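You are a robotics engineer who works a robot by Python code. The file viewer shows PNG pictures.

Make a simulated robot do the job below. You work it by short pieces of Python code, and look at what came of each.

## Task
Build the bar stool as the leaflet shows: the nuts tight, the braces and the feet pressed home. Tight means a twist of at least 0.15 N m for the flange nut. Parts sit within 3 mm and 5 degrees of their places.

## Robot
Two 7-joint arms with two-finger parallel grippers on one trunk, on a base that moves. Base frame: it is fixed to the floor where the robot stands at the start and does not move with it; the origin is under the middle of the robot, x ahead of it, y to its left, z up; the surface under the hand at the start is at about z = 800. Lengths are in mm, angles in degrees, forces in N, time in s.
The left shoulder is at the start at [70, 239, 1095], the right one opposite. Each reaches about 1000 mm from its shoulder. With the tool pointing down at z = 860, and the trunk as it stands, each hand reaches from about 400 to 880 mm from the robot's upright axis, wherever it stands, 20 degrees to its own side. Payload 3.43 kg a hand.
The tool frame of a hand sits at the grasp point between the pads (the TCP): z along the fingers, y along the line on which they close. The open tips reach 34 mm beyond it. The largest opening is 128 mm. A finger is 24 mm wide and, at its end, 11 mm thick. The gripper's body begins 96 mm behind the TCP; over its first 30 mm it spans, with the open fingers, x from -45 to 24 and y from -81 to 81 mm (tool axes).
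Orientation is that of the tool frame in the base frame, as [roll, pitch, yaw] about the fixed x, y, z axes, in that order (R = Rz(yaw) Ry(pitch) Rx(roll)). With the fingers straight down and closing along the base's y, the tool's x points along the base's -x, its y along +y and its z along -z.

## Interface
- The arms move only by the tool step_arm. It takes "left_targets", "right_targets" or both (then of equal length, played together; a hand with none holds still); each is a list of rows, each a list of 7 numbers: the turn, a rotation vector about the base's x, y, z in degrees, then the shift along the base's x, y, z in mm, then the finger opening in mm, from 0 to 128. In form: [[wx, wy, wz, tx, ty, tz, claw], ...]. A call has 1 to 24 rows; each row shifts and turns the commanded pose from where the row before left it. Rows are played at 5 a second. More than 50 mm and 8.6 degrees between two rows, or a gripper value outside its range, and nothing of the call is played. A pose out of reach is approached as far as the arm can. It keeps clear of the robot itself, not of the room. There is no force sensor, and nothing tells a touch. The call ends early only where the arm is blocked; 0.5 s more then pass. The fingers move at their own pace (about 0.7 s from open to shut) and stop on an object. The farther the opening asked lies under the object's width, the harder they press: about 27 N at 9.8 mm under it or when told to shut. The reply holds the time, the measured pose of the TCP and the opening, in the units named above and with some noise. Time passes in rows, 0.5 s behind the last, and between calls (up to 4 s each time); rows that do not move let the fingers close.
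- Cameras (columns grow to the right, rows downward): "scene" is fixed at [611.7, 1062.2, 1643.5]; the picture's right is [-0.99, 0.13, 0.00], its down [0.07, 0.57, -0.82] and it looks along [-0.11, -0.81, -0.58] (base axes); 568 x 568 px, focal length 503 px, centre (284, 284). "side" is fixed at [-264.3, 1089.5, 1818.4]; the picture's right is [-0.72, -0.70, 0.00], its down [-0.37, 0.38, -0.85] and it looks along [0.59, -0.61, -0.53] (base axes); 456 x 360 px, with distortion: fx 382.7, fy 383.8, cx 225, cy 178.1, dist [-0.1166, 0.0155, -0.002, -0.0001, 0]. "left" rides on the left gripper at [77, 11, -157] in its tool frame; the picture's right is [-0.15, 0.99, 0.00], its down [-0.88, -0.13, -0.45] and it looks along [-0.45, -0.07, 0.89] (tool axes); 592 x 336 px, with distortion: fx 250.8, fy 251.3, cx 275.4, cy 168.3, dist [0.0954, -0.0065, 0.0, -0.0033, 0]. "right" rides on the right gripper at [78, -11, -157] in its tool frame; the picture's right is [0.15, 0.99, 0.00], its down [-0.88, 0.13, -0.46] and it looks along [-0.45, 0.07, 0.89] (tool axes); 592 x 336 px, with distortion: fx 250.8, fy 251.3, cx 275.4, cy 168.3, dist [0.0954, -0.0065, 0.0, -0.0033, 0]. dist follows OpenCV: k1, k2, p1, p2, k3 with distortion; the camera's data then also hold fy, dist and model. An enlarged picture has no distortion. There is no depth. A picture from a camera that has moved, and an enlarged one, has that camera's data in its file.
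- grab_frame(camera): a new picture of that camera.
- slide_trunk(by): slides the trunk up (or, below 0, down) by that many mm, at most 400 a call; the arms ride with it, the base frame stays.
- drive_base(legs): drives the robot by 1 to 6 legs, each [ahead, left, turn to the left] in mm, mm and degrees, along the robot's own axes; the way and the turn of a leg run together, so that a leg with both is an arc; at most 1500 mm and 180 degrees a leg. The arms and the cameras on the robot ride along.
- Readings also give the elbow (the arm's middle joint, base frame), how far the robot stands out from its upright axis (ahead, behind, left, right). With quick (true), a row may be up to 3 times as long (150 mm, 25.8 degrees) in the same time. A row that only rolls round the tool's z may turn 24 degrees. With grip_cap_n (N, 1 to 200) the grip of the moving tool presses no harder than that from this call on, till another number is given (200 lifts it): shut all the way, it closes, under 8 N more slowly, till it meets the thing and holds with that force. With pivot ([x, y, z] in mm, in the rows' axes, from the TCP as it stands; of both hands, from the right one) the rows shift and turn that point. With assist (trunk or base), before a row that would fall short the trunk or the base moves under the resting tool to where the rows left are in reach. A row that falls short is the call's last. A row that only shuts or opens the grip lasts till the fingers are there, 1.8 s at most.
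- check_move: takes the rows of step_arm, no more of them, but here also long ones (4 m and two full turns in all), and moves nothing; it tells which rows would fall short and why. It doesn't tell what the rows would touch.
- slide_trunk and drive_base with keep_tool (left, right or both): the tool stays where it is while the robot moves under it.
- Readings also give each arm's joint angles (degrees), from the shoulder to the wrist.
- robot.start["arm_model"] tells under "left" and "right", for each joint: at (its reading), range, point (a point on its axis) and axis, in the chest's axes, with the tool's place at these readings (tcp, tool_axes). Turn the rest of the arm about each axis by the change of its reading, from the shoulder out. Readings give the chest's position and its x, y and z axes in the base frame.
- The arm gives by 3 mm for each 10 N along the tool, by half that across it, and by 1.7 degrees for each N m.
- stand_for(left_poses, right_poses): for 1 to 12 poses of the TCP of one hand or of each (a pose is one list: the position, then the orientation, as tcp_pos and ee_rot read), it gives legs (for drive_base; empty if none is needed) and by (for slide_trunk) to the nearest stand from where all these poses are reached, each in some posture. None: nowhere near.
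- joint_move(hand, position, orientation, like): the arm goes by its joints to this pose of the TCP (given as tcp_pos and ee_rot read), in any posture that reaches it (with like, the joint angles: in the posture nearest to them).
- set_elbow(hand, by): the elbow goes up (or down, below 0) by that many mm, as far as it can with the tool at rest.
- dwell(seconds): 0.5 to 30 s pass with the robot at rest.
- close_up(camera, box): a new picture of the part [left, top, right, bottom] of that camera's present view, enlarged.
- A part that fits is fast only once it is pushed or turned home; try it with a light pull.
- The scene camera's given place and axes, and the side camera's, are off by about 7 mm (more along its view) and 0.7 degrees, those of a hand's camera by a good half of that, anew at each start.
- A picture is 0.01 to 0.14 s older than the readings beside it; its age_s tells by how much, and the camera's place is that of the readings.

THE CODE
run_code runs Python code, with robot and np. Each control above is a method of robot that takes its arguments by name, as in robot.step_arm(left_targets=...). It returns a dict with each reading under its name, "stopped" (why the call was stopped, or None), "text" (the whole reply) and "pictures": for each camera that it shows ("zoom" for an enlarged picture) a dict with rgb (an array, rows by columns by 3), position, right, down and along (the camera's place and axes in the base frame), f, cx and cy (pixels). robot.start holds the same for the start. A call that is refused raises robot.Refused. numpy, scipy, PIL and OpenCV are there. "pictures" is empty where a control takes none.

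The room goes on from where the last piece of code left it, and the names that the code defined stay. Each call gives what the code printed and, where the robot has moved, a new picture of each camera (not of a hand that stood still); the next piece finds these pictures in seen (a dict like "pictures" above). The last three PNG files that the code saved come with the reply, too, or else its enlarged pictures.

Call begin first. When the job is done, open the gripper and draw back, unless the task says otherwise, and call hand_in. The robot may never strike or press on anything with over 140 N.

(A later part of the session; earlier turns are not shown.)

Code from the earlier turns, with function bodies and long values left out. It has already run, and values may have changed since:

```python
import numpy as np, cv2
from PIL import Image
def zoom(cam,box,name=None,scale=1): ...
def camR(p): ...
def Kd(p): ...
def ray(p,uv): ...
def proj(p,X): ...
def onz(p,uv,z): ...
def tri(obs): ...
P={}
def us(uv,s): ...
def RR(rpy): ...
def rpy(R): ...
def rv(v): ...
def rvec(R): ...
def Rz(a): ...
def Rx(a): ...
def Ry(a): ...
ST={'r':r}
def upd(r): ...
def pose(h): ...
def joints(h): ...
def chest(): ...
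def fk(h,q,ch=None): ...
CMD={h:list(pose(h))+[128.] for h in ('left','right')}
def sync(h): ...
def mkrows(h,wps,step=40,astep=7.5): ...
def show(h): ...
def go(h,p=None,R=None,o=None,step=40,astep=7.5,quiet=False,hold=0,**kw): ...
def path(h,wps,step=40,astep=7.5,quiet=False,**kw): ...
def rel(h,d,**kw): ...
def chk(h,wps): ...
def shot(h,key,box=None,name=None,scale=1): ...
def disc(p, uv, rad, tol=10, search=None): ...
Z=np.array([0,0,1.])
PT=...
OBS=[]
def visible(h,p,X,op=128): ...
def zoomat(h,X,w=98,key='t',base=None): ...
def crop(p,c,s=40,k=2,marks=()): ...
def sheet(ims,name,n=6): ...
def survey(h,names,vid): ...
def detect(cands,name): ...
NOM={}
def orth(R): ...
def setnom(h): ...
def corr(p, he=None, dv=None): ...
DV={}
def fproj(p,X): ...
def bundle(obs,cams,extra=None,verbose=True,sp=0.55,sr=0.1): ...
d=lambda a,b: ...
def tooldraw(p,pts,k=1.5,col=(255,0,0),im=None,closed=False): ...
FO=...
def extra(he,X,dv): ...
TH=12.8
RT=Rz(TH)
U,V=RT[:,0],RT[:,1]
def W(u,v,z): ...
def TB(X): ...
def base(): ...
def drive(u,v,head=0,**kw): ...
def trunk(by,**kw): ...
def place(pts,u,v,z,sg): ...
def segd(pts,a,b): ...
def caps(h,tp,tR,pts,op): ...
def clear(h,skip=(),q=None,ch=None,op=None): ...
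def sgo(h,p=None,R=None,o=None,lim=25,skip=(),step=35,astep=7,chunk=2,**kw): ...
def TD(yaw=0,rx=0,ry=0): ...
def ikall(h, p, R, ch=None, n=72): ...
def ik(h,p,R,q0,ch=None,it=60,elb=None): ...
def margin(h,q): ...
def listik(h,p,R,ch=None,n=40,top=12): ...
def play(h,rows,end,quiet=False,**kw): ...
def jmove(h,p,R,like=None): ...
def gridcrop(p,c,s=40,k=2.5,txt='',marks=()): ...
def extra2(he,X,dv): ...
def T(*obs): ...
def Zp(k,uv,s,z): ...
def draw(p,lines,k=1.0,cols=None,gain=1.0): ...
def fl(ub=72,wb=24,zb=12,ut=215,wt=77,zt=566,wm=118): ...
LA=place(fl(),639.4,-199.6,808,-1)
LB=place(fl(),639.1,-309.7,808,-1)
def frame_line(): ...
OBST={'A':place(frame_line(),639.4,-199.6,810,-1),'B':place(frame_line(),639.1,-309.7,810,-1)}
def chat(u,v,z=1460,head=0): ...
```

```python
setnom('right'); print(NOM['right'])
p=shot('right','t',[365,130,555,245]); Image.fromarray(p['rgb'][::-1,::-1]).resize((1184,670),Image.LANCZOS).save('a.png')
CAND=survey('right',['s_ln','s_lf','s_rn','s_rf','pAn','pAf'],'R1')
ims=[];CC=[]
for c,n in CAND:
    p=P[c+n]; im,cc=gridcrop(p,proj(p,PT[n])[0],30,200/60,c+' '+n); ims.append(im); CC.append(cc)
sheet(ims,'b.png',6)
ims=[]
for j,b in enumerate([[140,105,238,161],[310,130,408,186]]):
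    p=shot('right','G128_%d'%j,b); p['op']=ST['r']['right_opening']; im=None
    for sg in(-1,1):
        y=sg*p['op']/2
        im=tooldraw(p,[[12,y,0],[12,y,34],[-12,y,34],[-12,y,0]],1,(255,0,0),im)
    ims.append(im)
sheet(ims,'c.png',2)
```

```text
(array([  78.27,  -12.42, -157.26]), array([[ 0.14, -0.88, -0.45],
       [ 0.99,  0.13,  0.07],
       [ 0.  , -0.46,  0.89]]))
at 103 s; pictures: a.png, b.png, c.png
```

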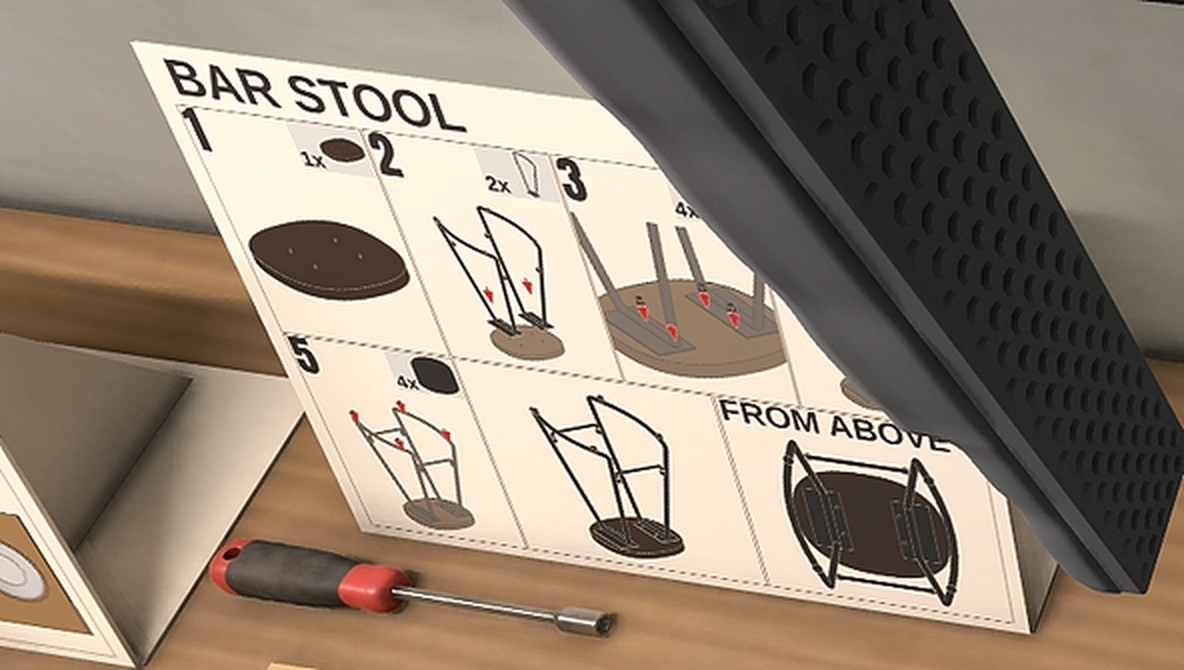

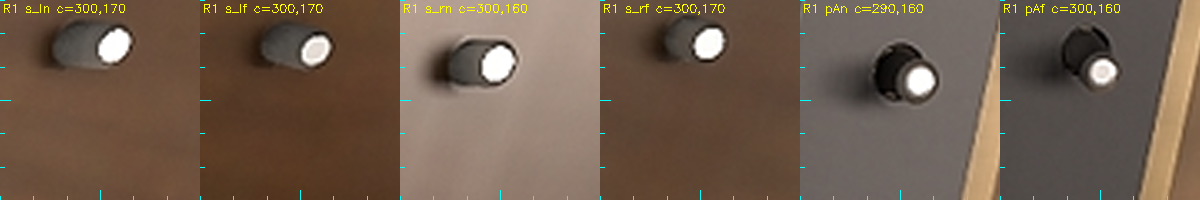

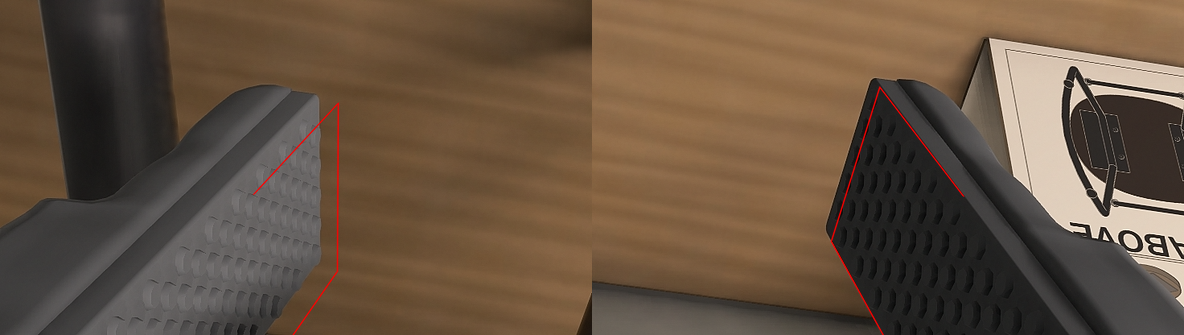

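```python
NOM['right']=(np.array([78.,-11,-157]),NOM['right'][1])
for i,xy in enumerate([(114,46),(316,50),(497,64),(708,44),(920,81),(1102,72)]):
    c,n=CAND[i]; OBS.append((c,n,P[c+n],np.array(xy)%200*0.3-30+CC[i],0.6))
FO+=[('G128_0',(319,94),1,-1),('G128_0',(320,260),-1,-1),('G128_1',(872-592,78),1,1),('G128_1',(826-592,231),-1,1)]
s=bundle(OBS,['left','right','scene','side'],extra2); print(DV['R1'])
def fl(ub=72,wb=30,zb=13,ut=215,wt=78,zt=567,wm=120):
    t=np.linspace(-1,1,41); top=np.c_[ut*t,wm-(wm-wt)*t**2,np.full(41,zt)]
    return np.vstack([np.linspace([ub,wb,zb],[-ub,wb,zb],5),np.linspace([-ub,wb,zb],top[0],10),top,np.linspace(top[-1],[ub,wb,zb],10)])
go('right',o=60,hold=2)
p=shot('right','t',[180,30,400,155]); p['vid']='R1'
t=np.linspace(-.6,.6,41); top=np.c_[215*t,120-42*t**2,np.full(41,567.)]
Image.fromarray(draw(p,[place(top+[0,dw,0],639.4,-199.6,810,-1) for dw in(-10,0,10)],2,gain=1.3)).save('a.png')
```

```text
left [ 1.35  1.19 -1.17  0.14 -0.08 -0.02] +- [0.38 0.38 0.38 0.09 0.1  0.08]
right [-0.47  0.54  0.78 -0.05 -0.24  0.21] +- [0.5  0.5  0.51 0.11 0.12 0.1 ]
scene [3.41 1.94 7.07 0.24 0.36 0.37] +- [2.09 1.79 3.04 0.11 0.06 0.1 ]
side [ 2.31  0.71 -4.85  0.1  -0.01  0.25] +- [3.03 2.78 3.78 0.13 0.09 0.1 ]
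gAf [ 846.61 -109.72 1394.38] +- [1.06 2.44 1.19]
gAn [ 530.56 -181.48 1394.37] +- [0.73 2.42 1.16]
gBf [ 870.77 -217.22 1394.3 ] +- [1.13 2.6  1.2 ]
gBn [ 554.5  -288.45 1394.39] +- [0.83 2.5  1.18]
pAf [706.32 -43.14 833.58] +- [0.47 0.42 0.67]
pAn [628.48 -60.79 833.61] +- [0.46 0.4  0.67]
pBf [ 730.35 -150.28  833.6 ] +- [0.65 0.74 0.7 ]
pBn [ 652.4  -167.88  833.59] +- [0.61 0.67 0.7 ]
s_lf [555.16 287.52 840.79] +- [0.27 0.25 0.54]
s_ln [477.02 269.8  840.7 ] +- [0.26 0.26 0.54]
s_rf [589.64 135.33 840.81] +- [0.27 0.24 0.53]
s_rn [511.52 117.63 840.71] +- [0.26 0.25 0.53]
rms 0.3605975003651583 worst [('L5', 's_rf', [1.5, 0.1]), ('L5', 's_rn', [-0.9, 0.2]), ('L4', 's_lf', [0.9, -0.5]), ('L4', 's_ln', [-0.8, 0.5])] cost 78.35048948718409 dof 124
[ 0.1  -0.03  0.19  0.02 -0.01 -0.06]
right pos [ 694.7 -168.7 1470.7] err [0.91 0.8  0.7 ] roterr [-0.12  0.08  0.3 ] open 59.9 q [ 119.4   47.5  -99.3   77.5  -73.3  106.4 -149.8] elb [ 432.1 -366.8 1600.9] chestz 1454.1
at 105 s; pictures: scene, right, side, a.png
```

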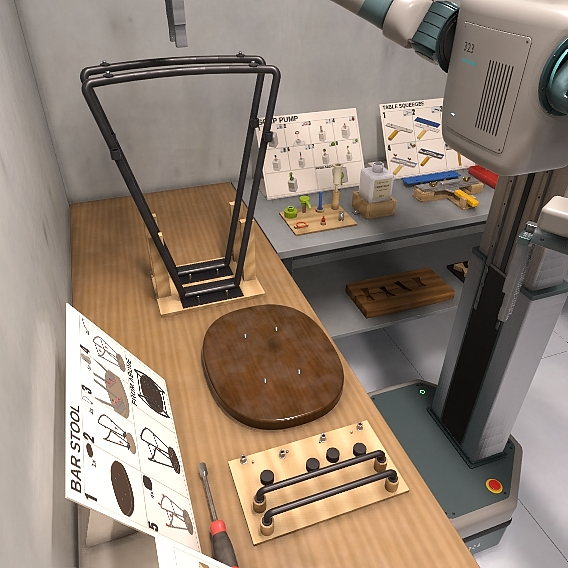

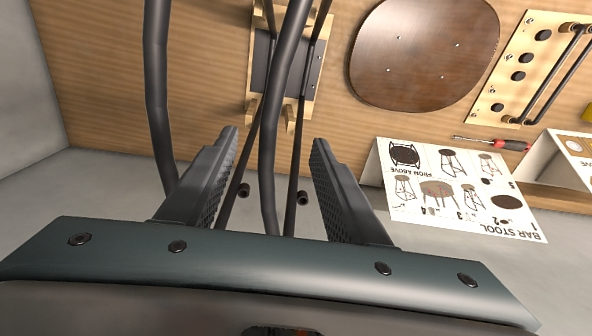

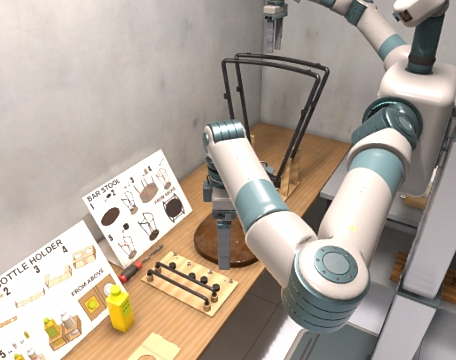

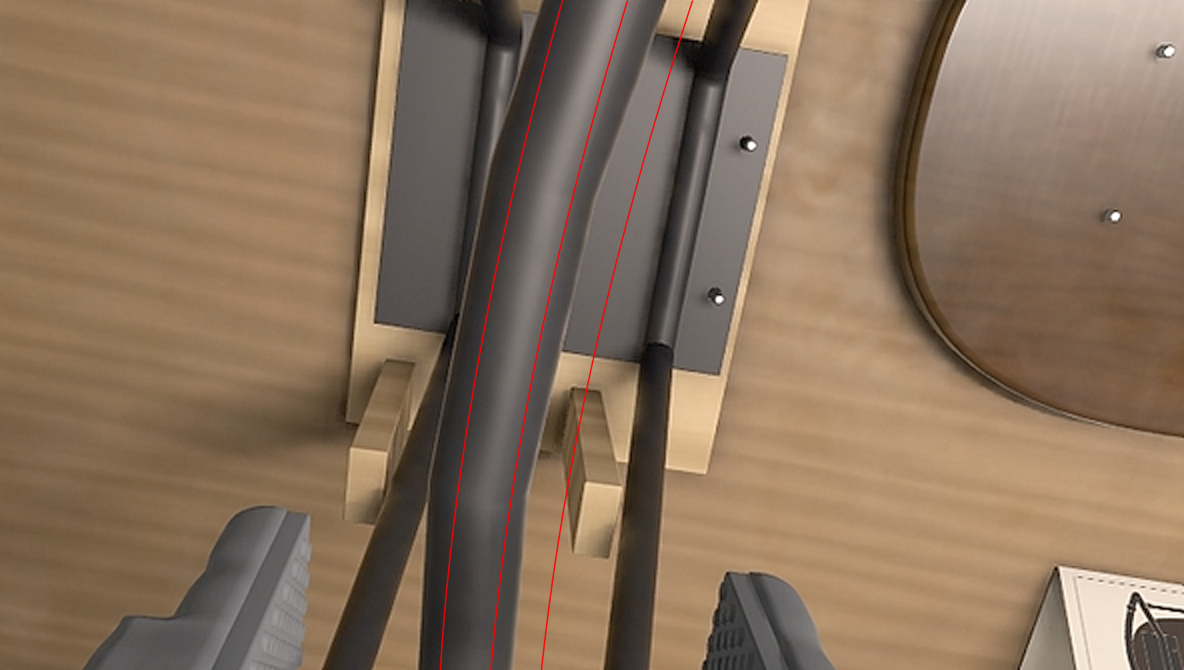

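```python
print(TB((PT['pAn']+PT['pAf'])/2),TB((PT['pBn']+PT['pBf'])/2),TB((PT['s_ln']+PT['s_lf'])/2),TB((PT['s_rn']+PT['s_rf'])/2))
sgo('right',W(639.2,-325,1430),TD(0),skip=('f1','f2'))
go('right',W(639.2,-325,1376),step=20,hold=1); print(TB(pose('right')[0]))
p=shot('right','t',[200,100,360,190])
im=tooldraw(p,[[40,0,0],[-30,0,0]],2)
for dy in(-9,9): im=tooldraw(p,[[40,dy,0],[-30,dy,0]],2,(0,255,0),im)
Image.fromarray(im).save('a.png')
shot('scene','t',[130,0,230,100],'b.png',1.3)
```

```text
[ 639.3  -198.54  833.6 ] [ 638.95 -308.3   833.6 ] [565.   157.4  840.74] [564.92   1.36 840.76]
right pos [ 695.1 -174.  1429.7] err [-0.22  1.31 -0.3 ] roterr [-0.02  0.1   0.3 ] open 59.9 q [ 117.1   49.9 -100.9   81.3  -74.4  102.4 -149.1] elb [ 433.4 -378.6 1586.6] chestz 1454.6
   table [ 639.28 -323.67 1429.7 ] min clear (125, 'body', 'A') now [(125, 'body', 'A'), (133, 'body', 'B')]
right pos [ 692.9 -175.6 1375.5] err [-2.42 -0.29 -0.5 ] roterr [-0.1  -0.02  0.1 ] open 59.9 q [ 112.6   52.  -101.2   85.7  -76.9   97.8 -147.4] elb [ 436.  -392.1 1557.4] chestz 1454.6
[ 636.78 -324.75 1375.5 ]
at 107 s; pictures: scene, right, side, a.png, b.png
```

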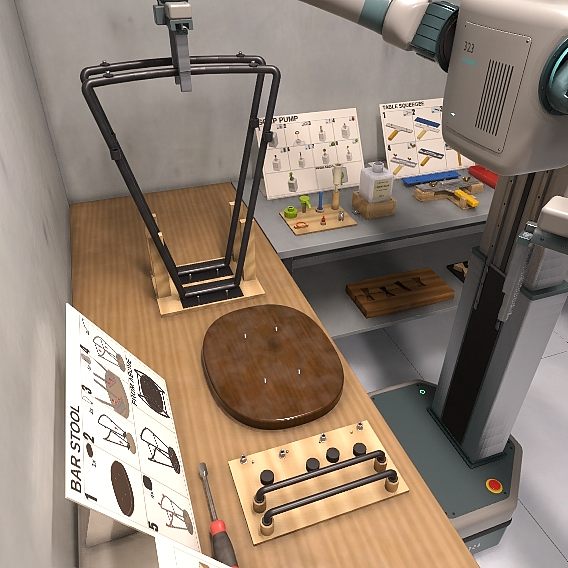

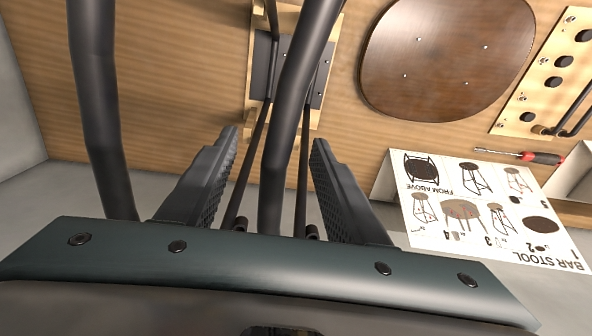

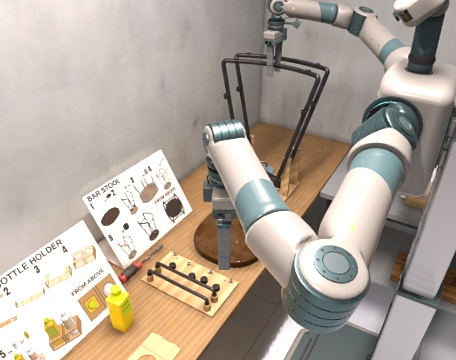

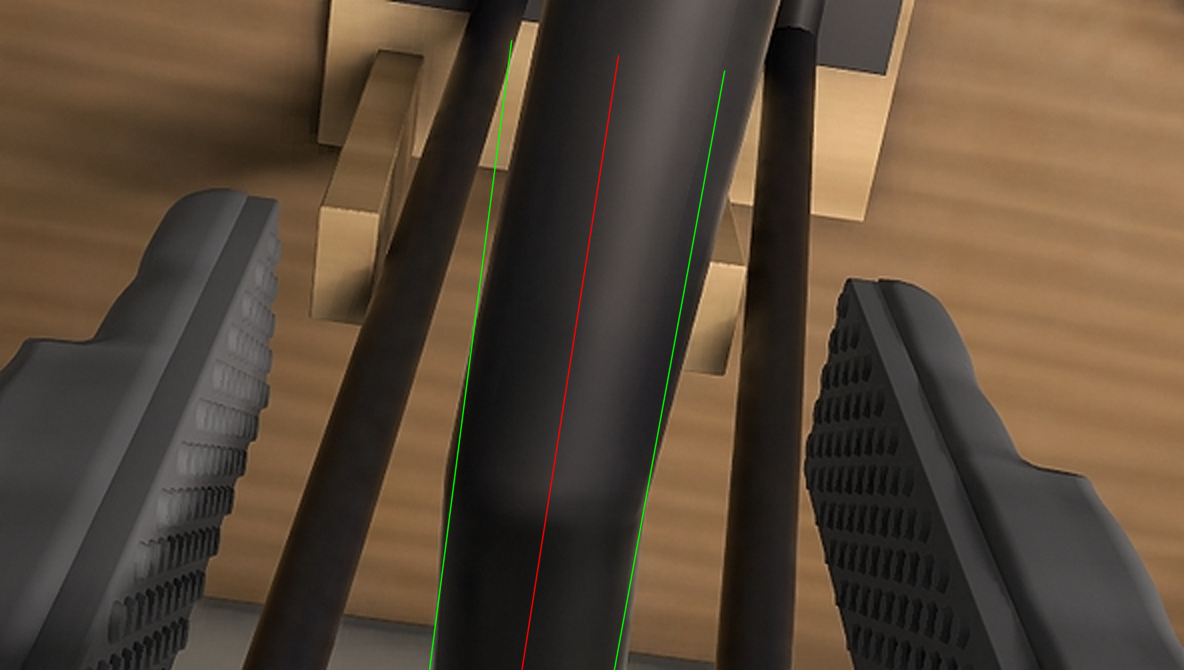

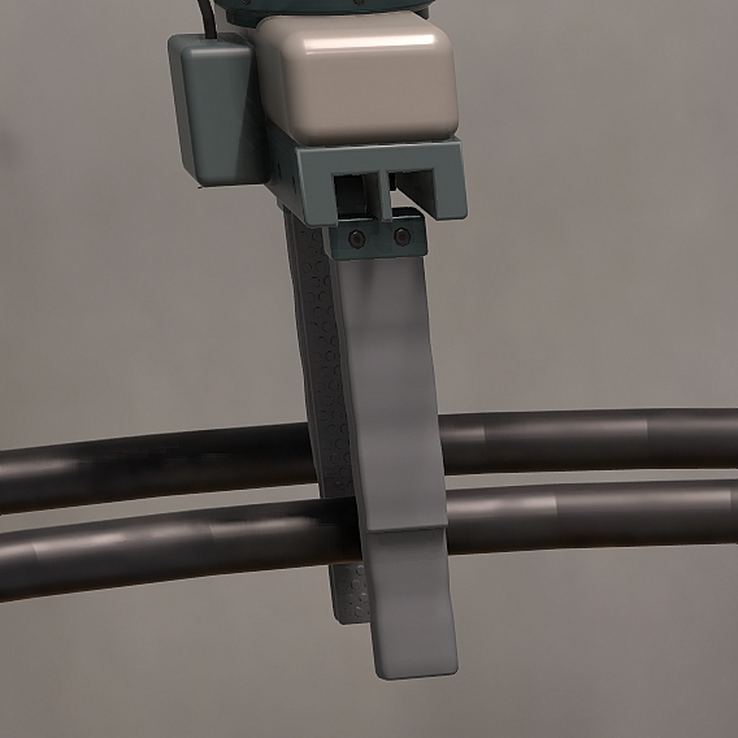

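```python
rel('right',[1,0,0],quiet=True)
go('right',o=24,hold=2); go('right',o=0,hold=4)
GA=[pose('right')]
shot('scene','h0',[150,240,260,330]); shot('right','g0',[270,40,368,96])
rel('right',[0,0,12],step=3,hold=2)
shot('scene','h1',[150,240,260,330]); shot('right','g1',[270,40,368,96])
sheet([P['h0']['rgb'],P['h1']['rgb']],'a.png'); sheet([P['g0']['rgb'],P['g1']['rgb']],'b.png')
```

```text
right pos [ 694.7 -174.1 1374.4] err [-1.62  1.21 -1.6 ] roterr [-0.1  -0.02  0.1 ] open 23.8 q [ 112.6   51.8 -101.1   85.2  -76.8   97.9 -147.6] elb [ 433.  -385.6 1559.1] chestz 1454.6
right pos [ 694.8 -175.  1375.2] err [-1.52  0.31 -0.8 ] roterr [-0.12  0.08  0.1 ] open 19.3 q [ 112.6   51.8 -101.1   85.1  -76.8   97.9 -147.7] elb [ 436.3 -390.3 1560.2] chestz 1454.5
right pos [ 695.7 -175.1 1383.9] err [-0.62  0.21 -4.1 ] roterr [-0.16  0.27  0.2 ] open 19.3 q [ 113.1   51.6 -100.8   84.7  -76.6   98.9 -147.8] elb [ 436.8 -389.3 1561.9] chestz 1455.1
at 111 s; pictures: scene, right, side, a.png, b.png
```

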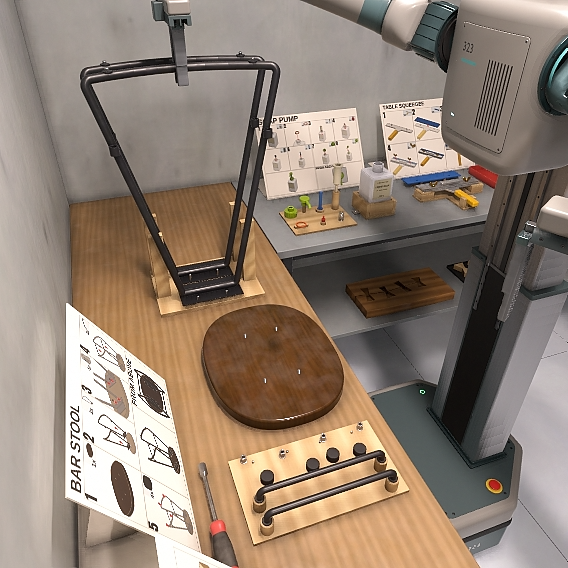

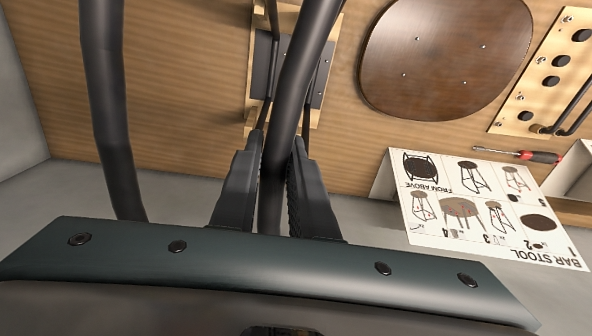

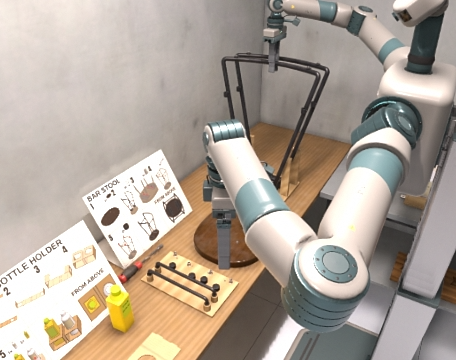

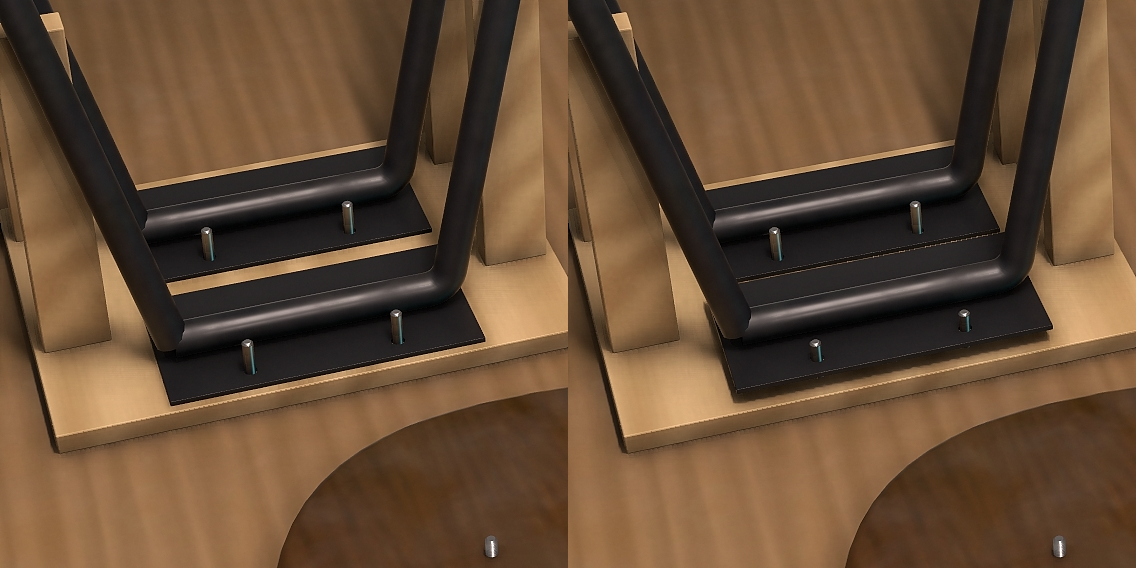

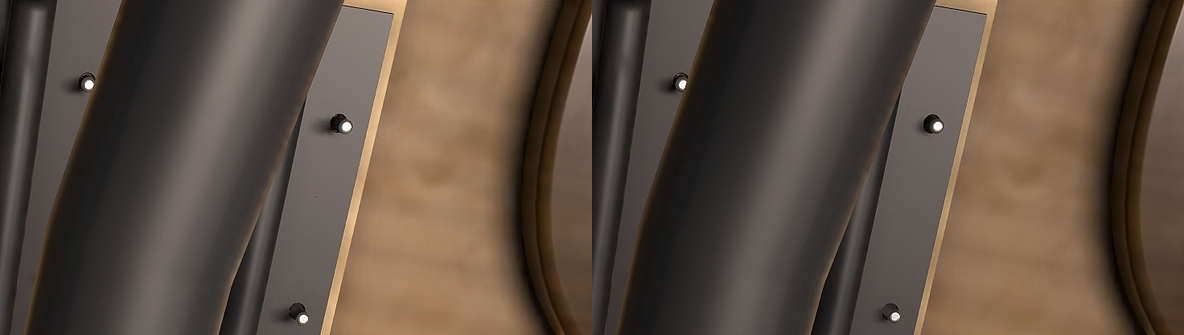

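```python
rel('right',[0,0,33],step=3,hold=3)
shot('scene','h2',[150,240,260,330]); shot('right','g2',[270,40,368,96])
rel('right',V*25+Z*5,step=3,hold=3)
shot('scene','h3',[150,240,260,330]); shot('right','g3',[270,40,368,96])
sheet([P['h2']['rgb'],P['h3']['rgb']],'a.png'); sheet([P['g2']['rgb'],P['g3']['rgb']],'b.png')
```

```text
right pos [ 696.4 -174.  1420.8] err [ 0.08  1.31 -0.2 ] roterr [-0.26  0.25  0.2 ] open 19.3 q [ 116.    50.2 -100.5   82.   -75.1  102.  -148.8] elb [ 435.9 -381.3 1582.9] chestz 1456.8
right pos [ 689.7 -149.7 1426.4] err [-1.08  1.23  0.4 ] roterr [-0.31  0.03  0.2 ] open 19.3 q [ 116.1   48.5  -99.6   83.4  -74.3  102.  -145.6] elb [ 439.4 -368.  1586.6] chestz 1456.8
at 117 s; pictures: scene, right, side, a.png, b.png
```

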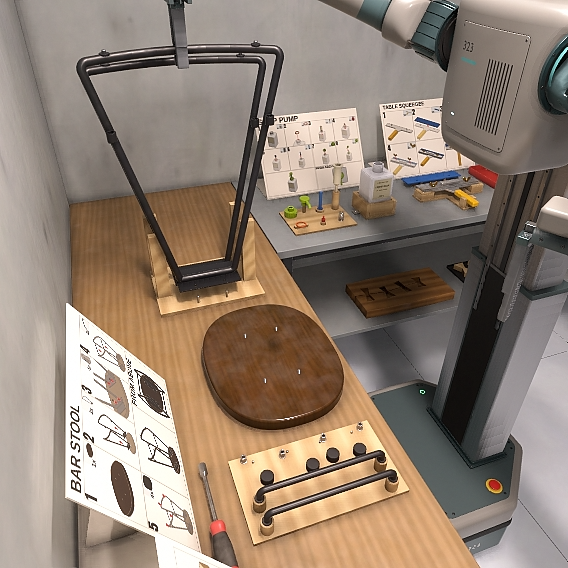

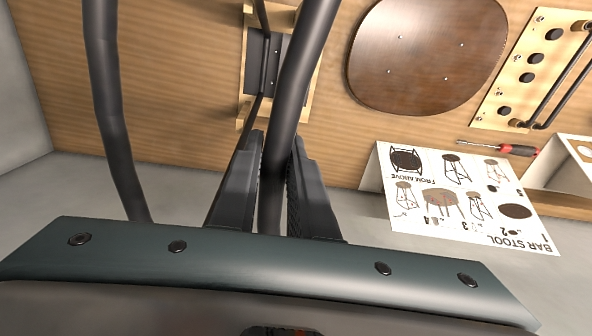

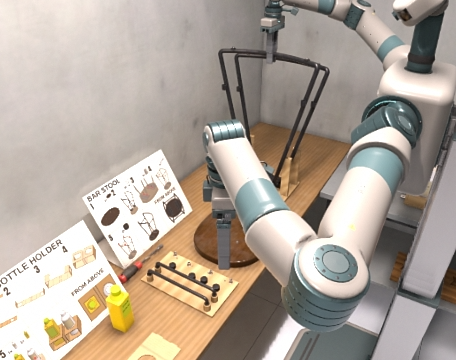

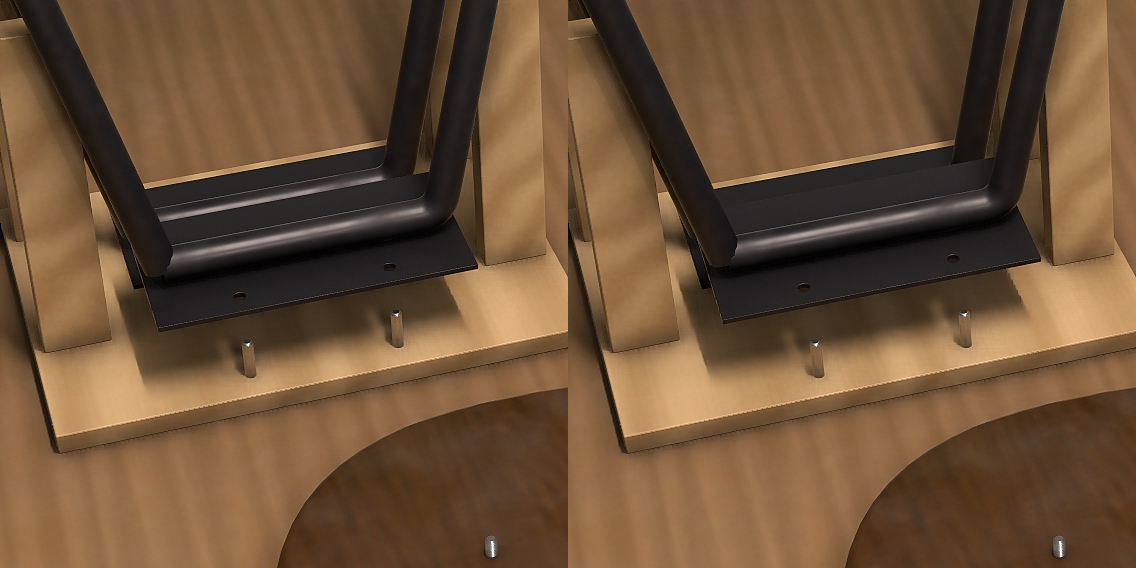

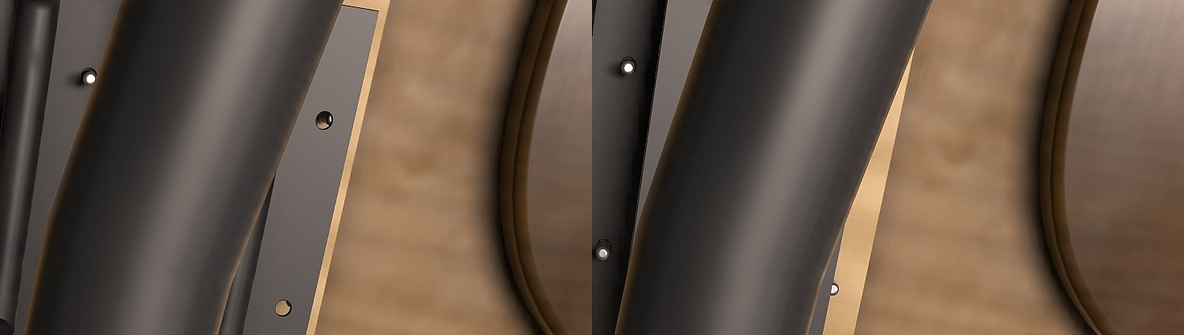

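```python
rel('right',V*50+Z*25,step=4,quiet=True)
shot('scene','h2',[150,220,260,330])
rel('right',V*80,step=4,hold=5)
shot('scene','h3',[150,220,260,330]); shot('right','g3',[220,30,340,100])
sheet([P['h2']['rgb'],P['h3']['rgb']],'a.png'); sheet([P['g3']['rgb']],'b.png')
shot('side','s4',[190,20,350,220],'c.png',2)
```

```text
right pos [ 661.8  -23.5 1453.1] err [-0.18  0.66  2.1 ] roterr [-0.02  0.1   0.2 ] open 19.3 q [ 117.4   37.1  -97.9   85.   -69.   100.6 -132.3] elb [ 468.8 -297.3 1619.3] chestz 1453.9
at 126 s; pictures: scene, right, side, a.png, b.png, c.png
```

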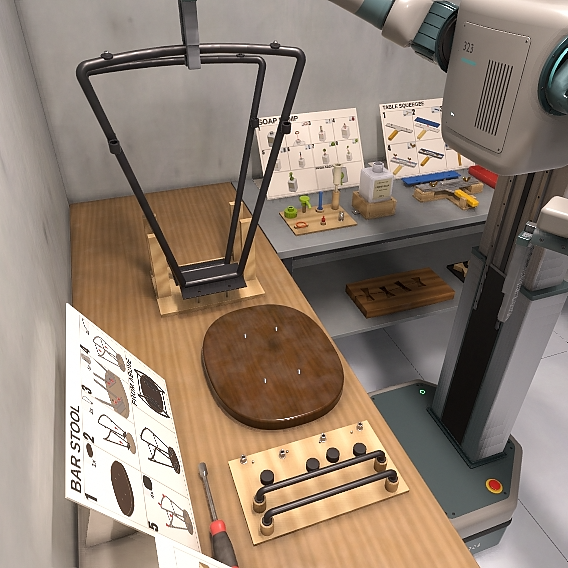

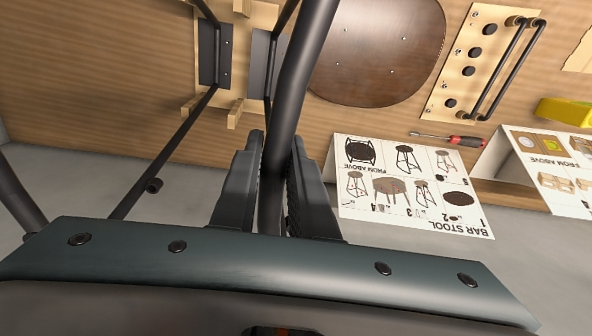

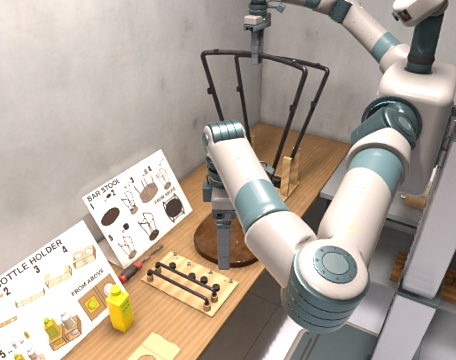

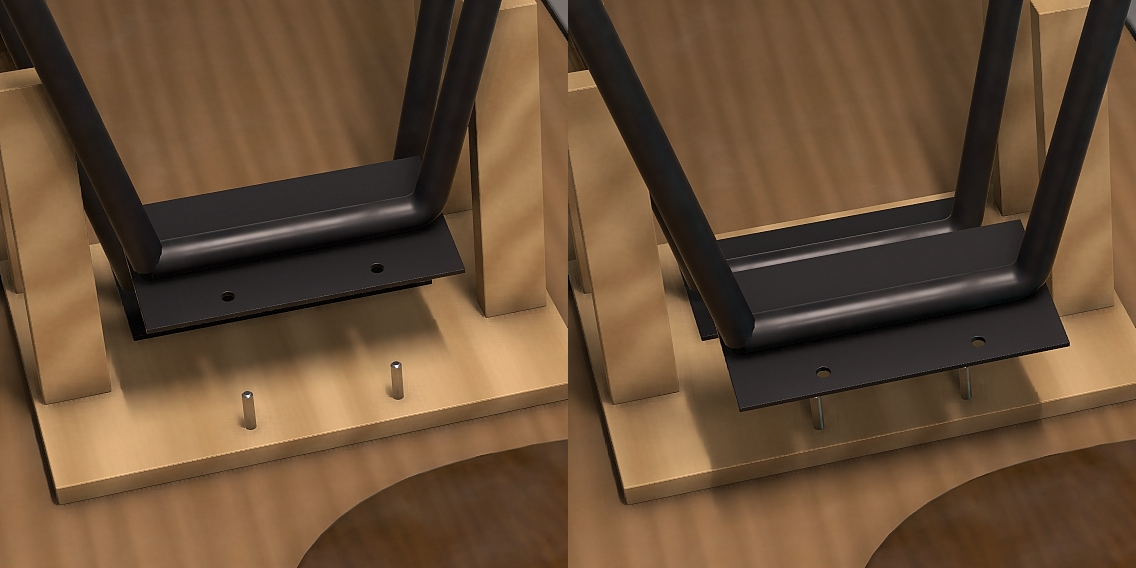

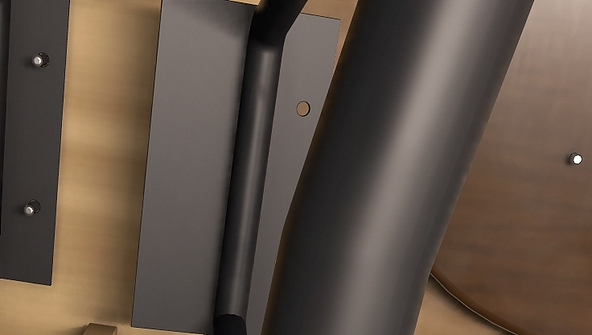

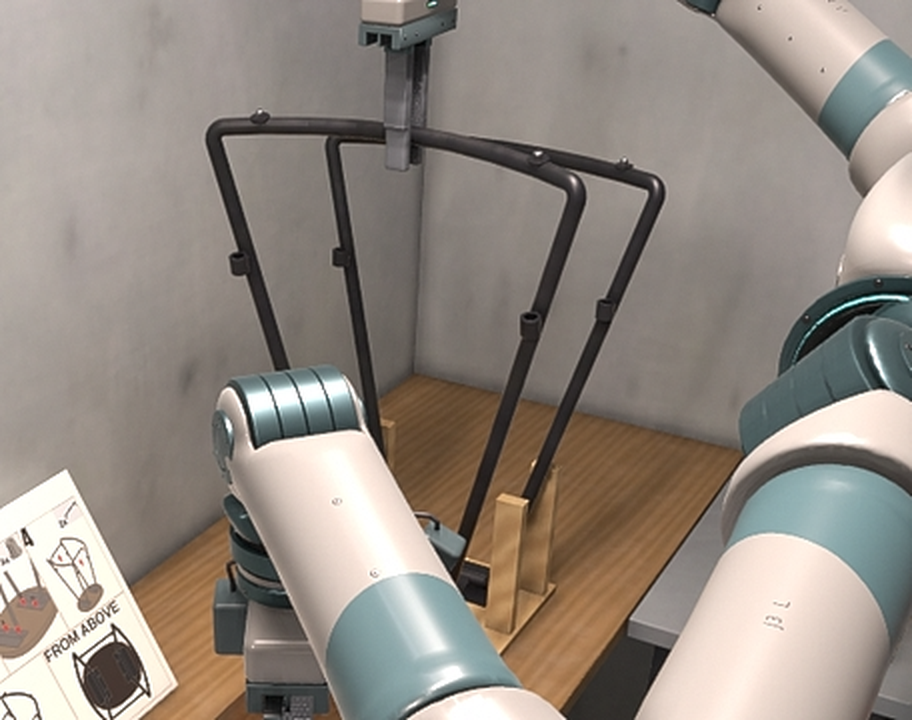

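```python
OBST.pop('A')
def smooth(h,p=None,R=None,n=24,quiet=False,hold=0,o=None,**kw):
    p0,R0,o0=CMD[h]; p=p0 if p is None else np.array(p,float); R=R0 if R is None else R; o=o0 if o is None else o
    w=rvec(R@R0.T); d_=p-p0; s_=(1-np.cos(np.linspace(0,np.pi,n+1)))/2
    rows=[[float(x) for x in [*(w*k),*(d_*k),o]] for k in np.diff(s_)]+[[0,0,0,0,0,0,float(o)]]*hold
    return play(h,rows,(p,R,o),quiet,**kw)
chk('right',[(W(600,60,1456),TD(0),None),(None,TD(-90),None),(W(565,160,1456),TD(-180),None)])
smooth('right',W(600,60,1456))
smooth('right',None,TD(-90))
```

```text
every row is in reach
right pos [ 569.8  192.5 1458. ] err [-2.    1.06  2.  ] roterr [-0.02  0.1   0.2 ] open 19.3 q [ 118.    15.3  -95.1   84.3  -63.5   95.  -111.6] elb [ 484.  -139.3 1652.1] chestz 1456.4
right pos [ 569.6  193.  1457.6] err [-2.2   1.56  1.6 ] roterr [0.19 0.04 0.2 ] open 19.3 q [ 127.2   13.4 -109.9   84.3  -53.    85.   -27.8] elb [ 453.6 -132.4 1703.7] chestz 1454.4
at 136 s; pictures: scene, right, side
```

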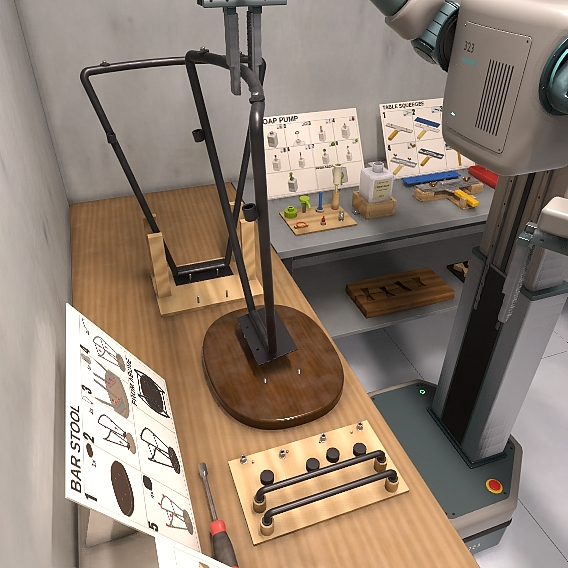

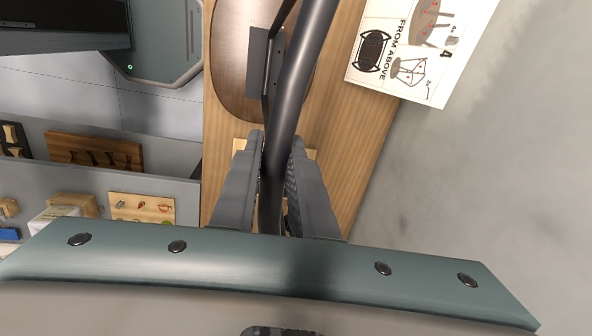

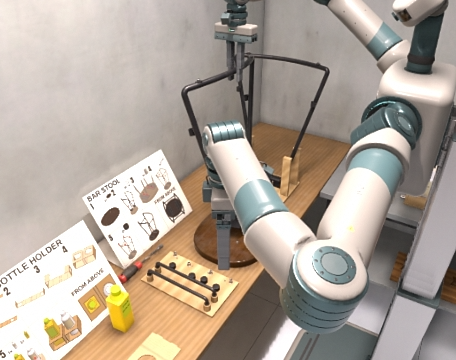

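```python
smooth('right',W(565,155,1456),TD(-180),hold=4)
def frame_pose(u,v,z,sg,tilt=0):
    # frame coords -> base; sg=+1: outward is +v
    R=RT@(Rz(0) if sg>0 else Rz(180))@Rx(tilt); return W(u,v,z),R
t_,R_=frame_pose(565,157,878,1,12); OBST['A']=frame_line()@R_.T+t_
def lookpose(h,cam,tgt,xhint,pix=(280,85)):
    # tool pose so that tgt shows at pix; tool x as near to xhint as can be
    c,Rc=NOM[h]; dcam=np.array([(pix[0]-275.4)/250.8,(pix[1]-168.3)/251.3,1]); dt=Rc@dcam; dt/=np.linalg.norm(dt)
    dw=tgt-cam; dw/=np.linalg.norm(dw)
    def fr(a,b): b=b-a*(a@b); b/=np.linalg.norm(b); return np.c_[a,b,np.cross(a,b)]
    R=fr(dw,np.array(xhint,float))@fr(dt,np.array([1.,0,0])).T
    return cam-R@c,R
for cam in [W(300,100,1050),W(300,60,1100),W(330,110,1080)]:
    p_,R_=lookpose('left',cam,W(565,157,845),-U-Z)
    print(TB(p_),TB(R_[:,2])); S_=listik('left',p_,R_,n=25,top=4)
shot('right','t',[220,30,340,100],'a.png',2)
```

```text
right pos [ 514.9  277.8 1456.7] err [-1.72  1.48  0.7 ] roterr [ 0.   0.  -0.1] open 19.3 q [ 138.9   -2.2 -125.1   81.   -33.    73.5   57.5] elb [ 379.2  -32.3 1764.7] chestz 1452.5
[463.29 116.71 989.02] [ 0.67  0.17 -0.72]
[  11.    9.  -60.  120.  -29. -103.   55.] m 12 elb [ 171.  362. 1035.] [(-7, 'f1', 'A')]
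[  73.    4. -129.  120.   28. -104.  137.] m 11 elb [ 481.  322. 1309.] [(-12, 'fore2', 'A')]
[-13. -15. -31. 120. -45. -77.  22.] m 8 elb [   9.  198. 1047.] [(-7, 'f1', 'A')]
[  20.   13.  -70.  120.  -22. -108.   66.] m 7 elb [ 228.  389. 1056.] [(-7, 'f1', 'A')]
[ 454.2    92.33 1023.59] [ 0.58  0.26 -0.77]
[  -0.  -11.  -44.  119.  -45. -103.   31.] m 12 elb [  95.  221. 1036.] [(-17, 'f1', 'A')]
[  79.   -2. -125.  119.   45. -103.  139.] m 12 elb [ 491.  282. 1352.] [(-47, 'fore2', 'A')]
[ -7. -18. -37. 119. -51. -93.  23.] m 5 elb [  49.  169. 1052.] [(-17, 'f1', 'A')]
[  70.    3. -116.  119. -142.  111.  -51.] m 4 elb [ 475.  317. 1295.] [(-34, 'fore2', 'A')]
[484.6  123.14 998.82] [ 0.58  0.14 -0.8 ]
[   6.    1.  -44.  120.  -27. -101.   38.] m 14 elb [ 141.  305. 1028.] [(-29, 'body', 'A')]
[  60.   16. -106.  120.   22. -105.  111.] m 10 elb [ 436.  412. 1236.] [(-29, 'body', 'A')]
[  61.   16. -107.  120. -157.  105.  -68.] m 7 elb [ 440.  410. 1242.] [(-29, 'body', 'A')]
[ -7. -17. -27. 120. -38. -87.  15.] m 6 elb [  53.  181. 1047.] [(-29, 'body', 'A')]
at 142 s; pictures: scene, right, side, a.png
```

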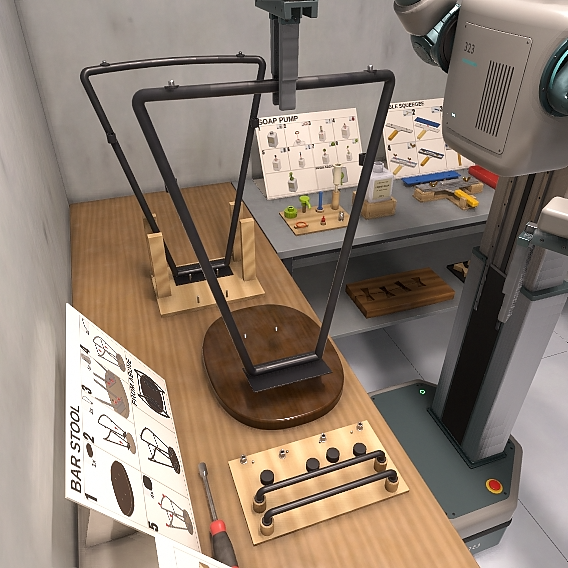

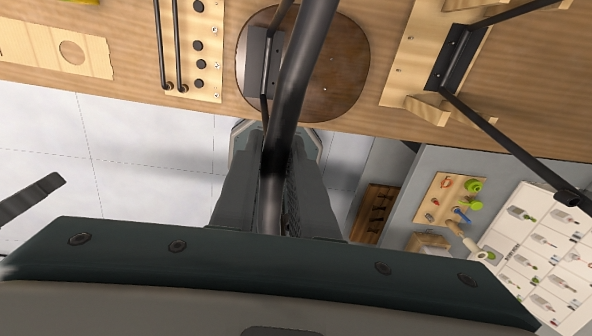

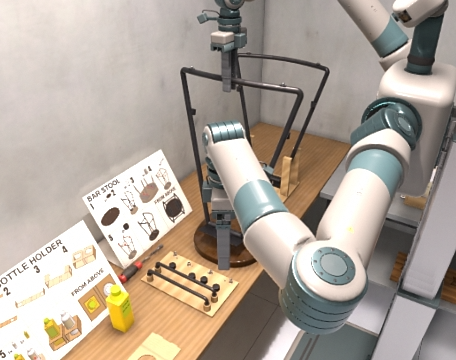

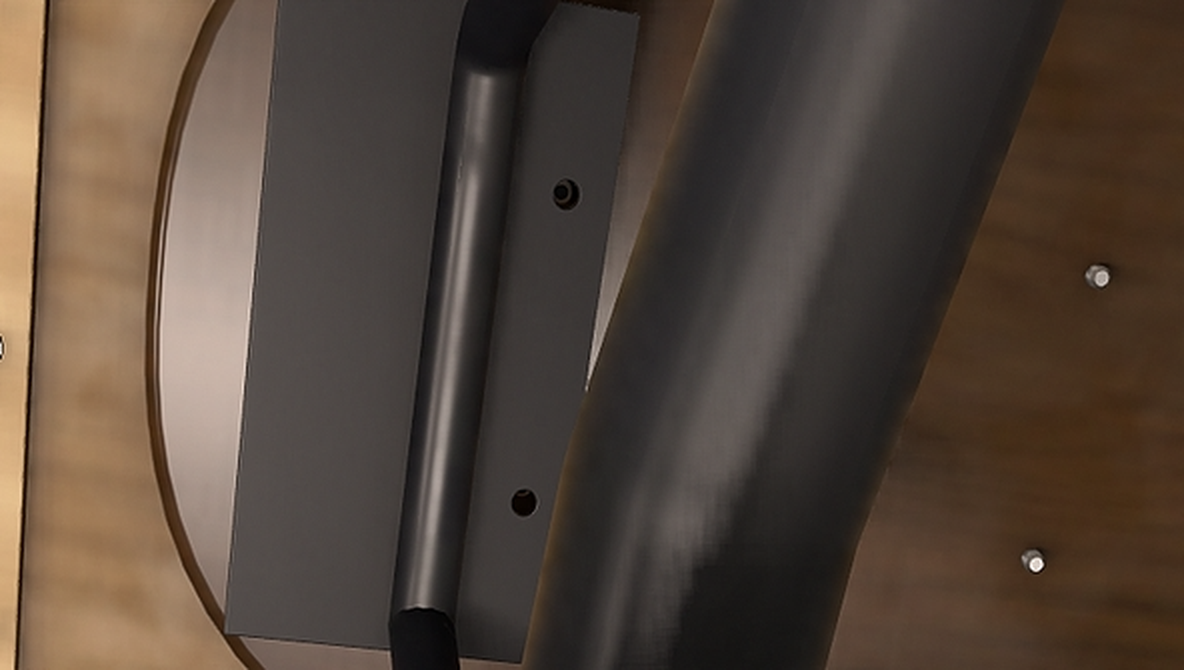

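```python
def gam(im,g=1.8): return (255*(im/255.)**(1/g)).astype(np.uint8)
def save(im,name,k=1):
    im=Image.fromarray(im); 
    if k!=1: im=im.resize((int(im.width*k),int(im.height*k)),Image.LANCZOS)
    im.save(name)
p=shot('right','r1',[245,38,343,94]); save(gam(p['rgb']),'a.png',2)
p=shot('scene','c4',[240,320,340,420]); save(gam(p['rgb'],1.5),'b.png',2)
print(proj(corr(P['r1']),[PT[n] for n in('s_lf','s_ln','s_rf','s_rn')])*2)
```

```text
[[ 391.98  158.6 ]
 [ 342.93  519.13]
 [1054.64  264.73]
 [ 973.97  615.06]]
at 142 s; pictures: a.png, b.png
```

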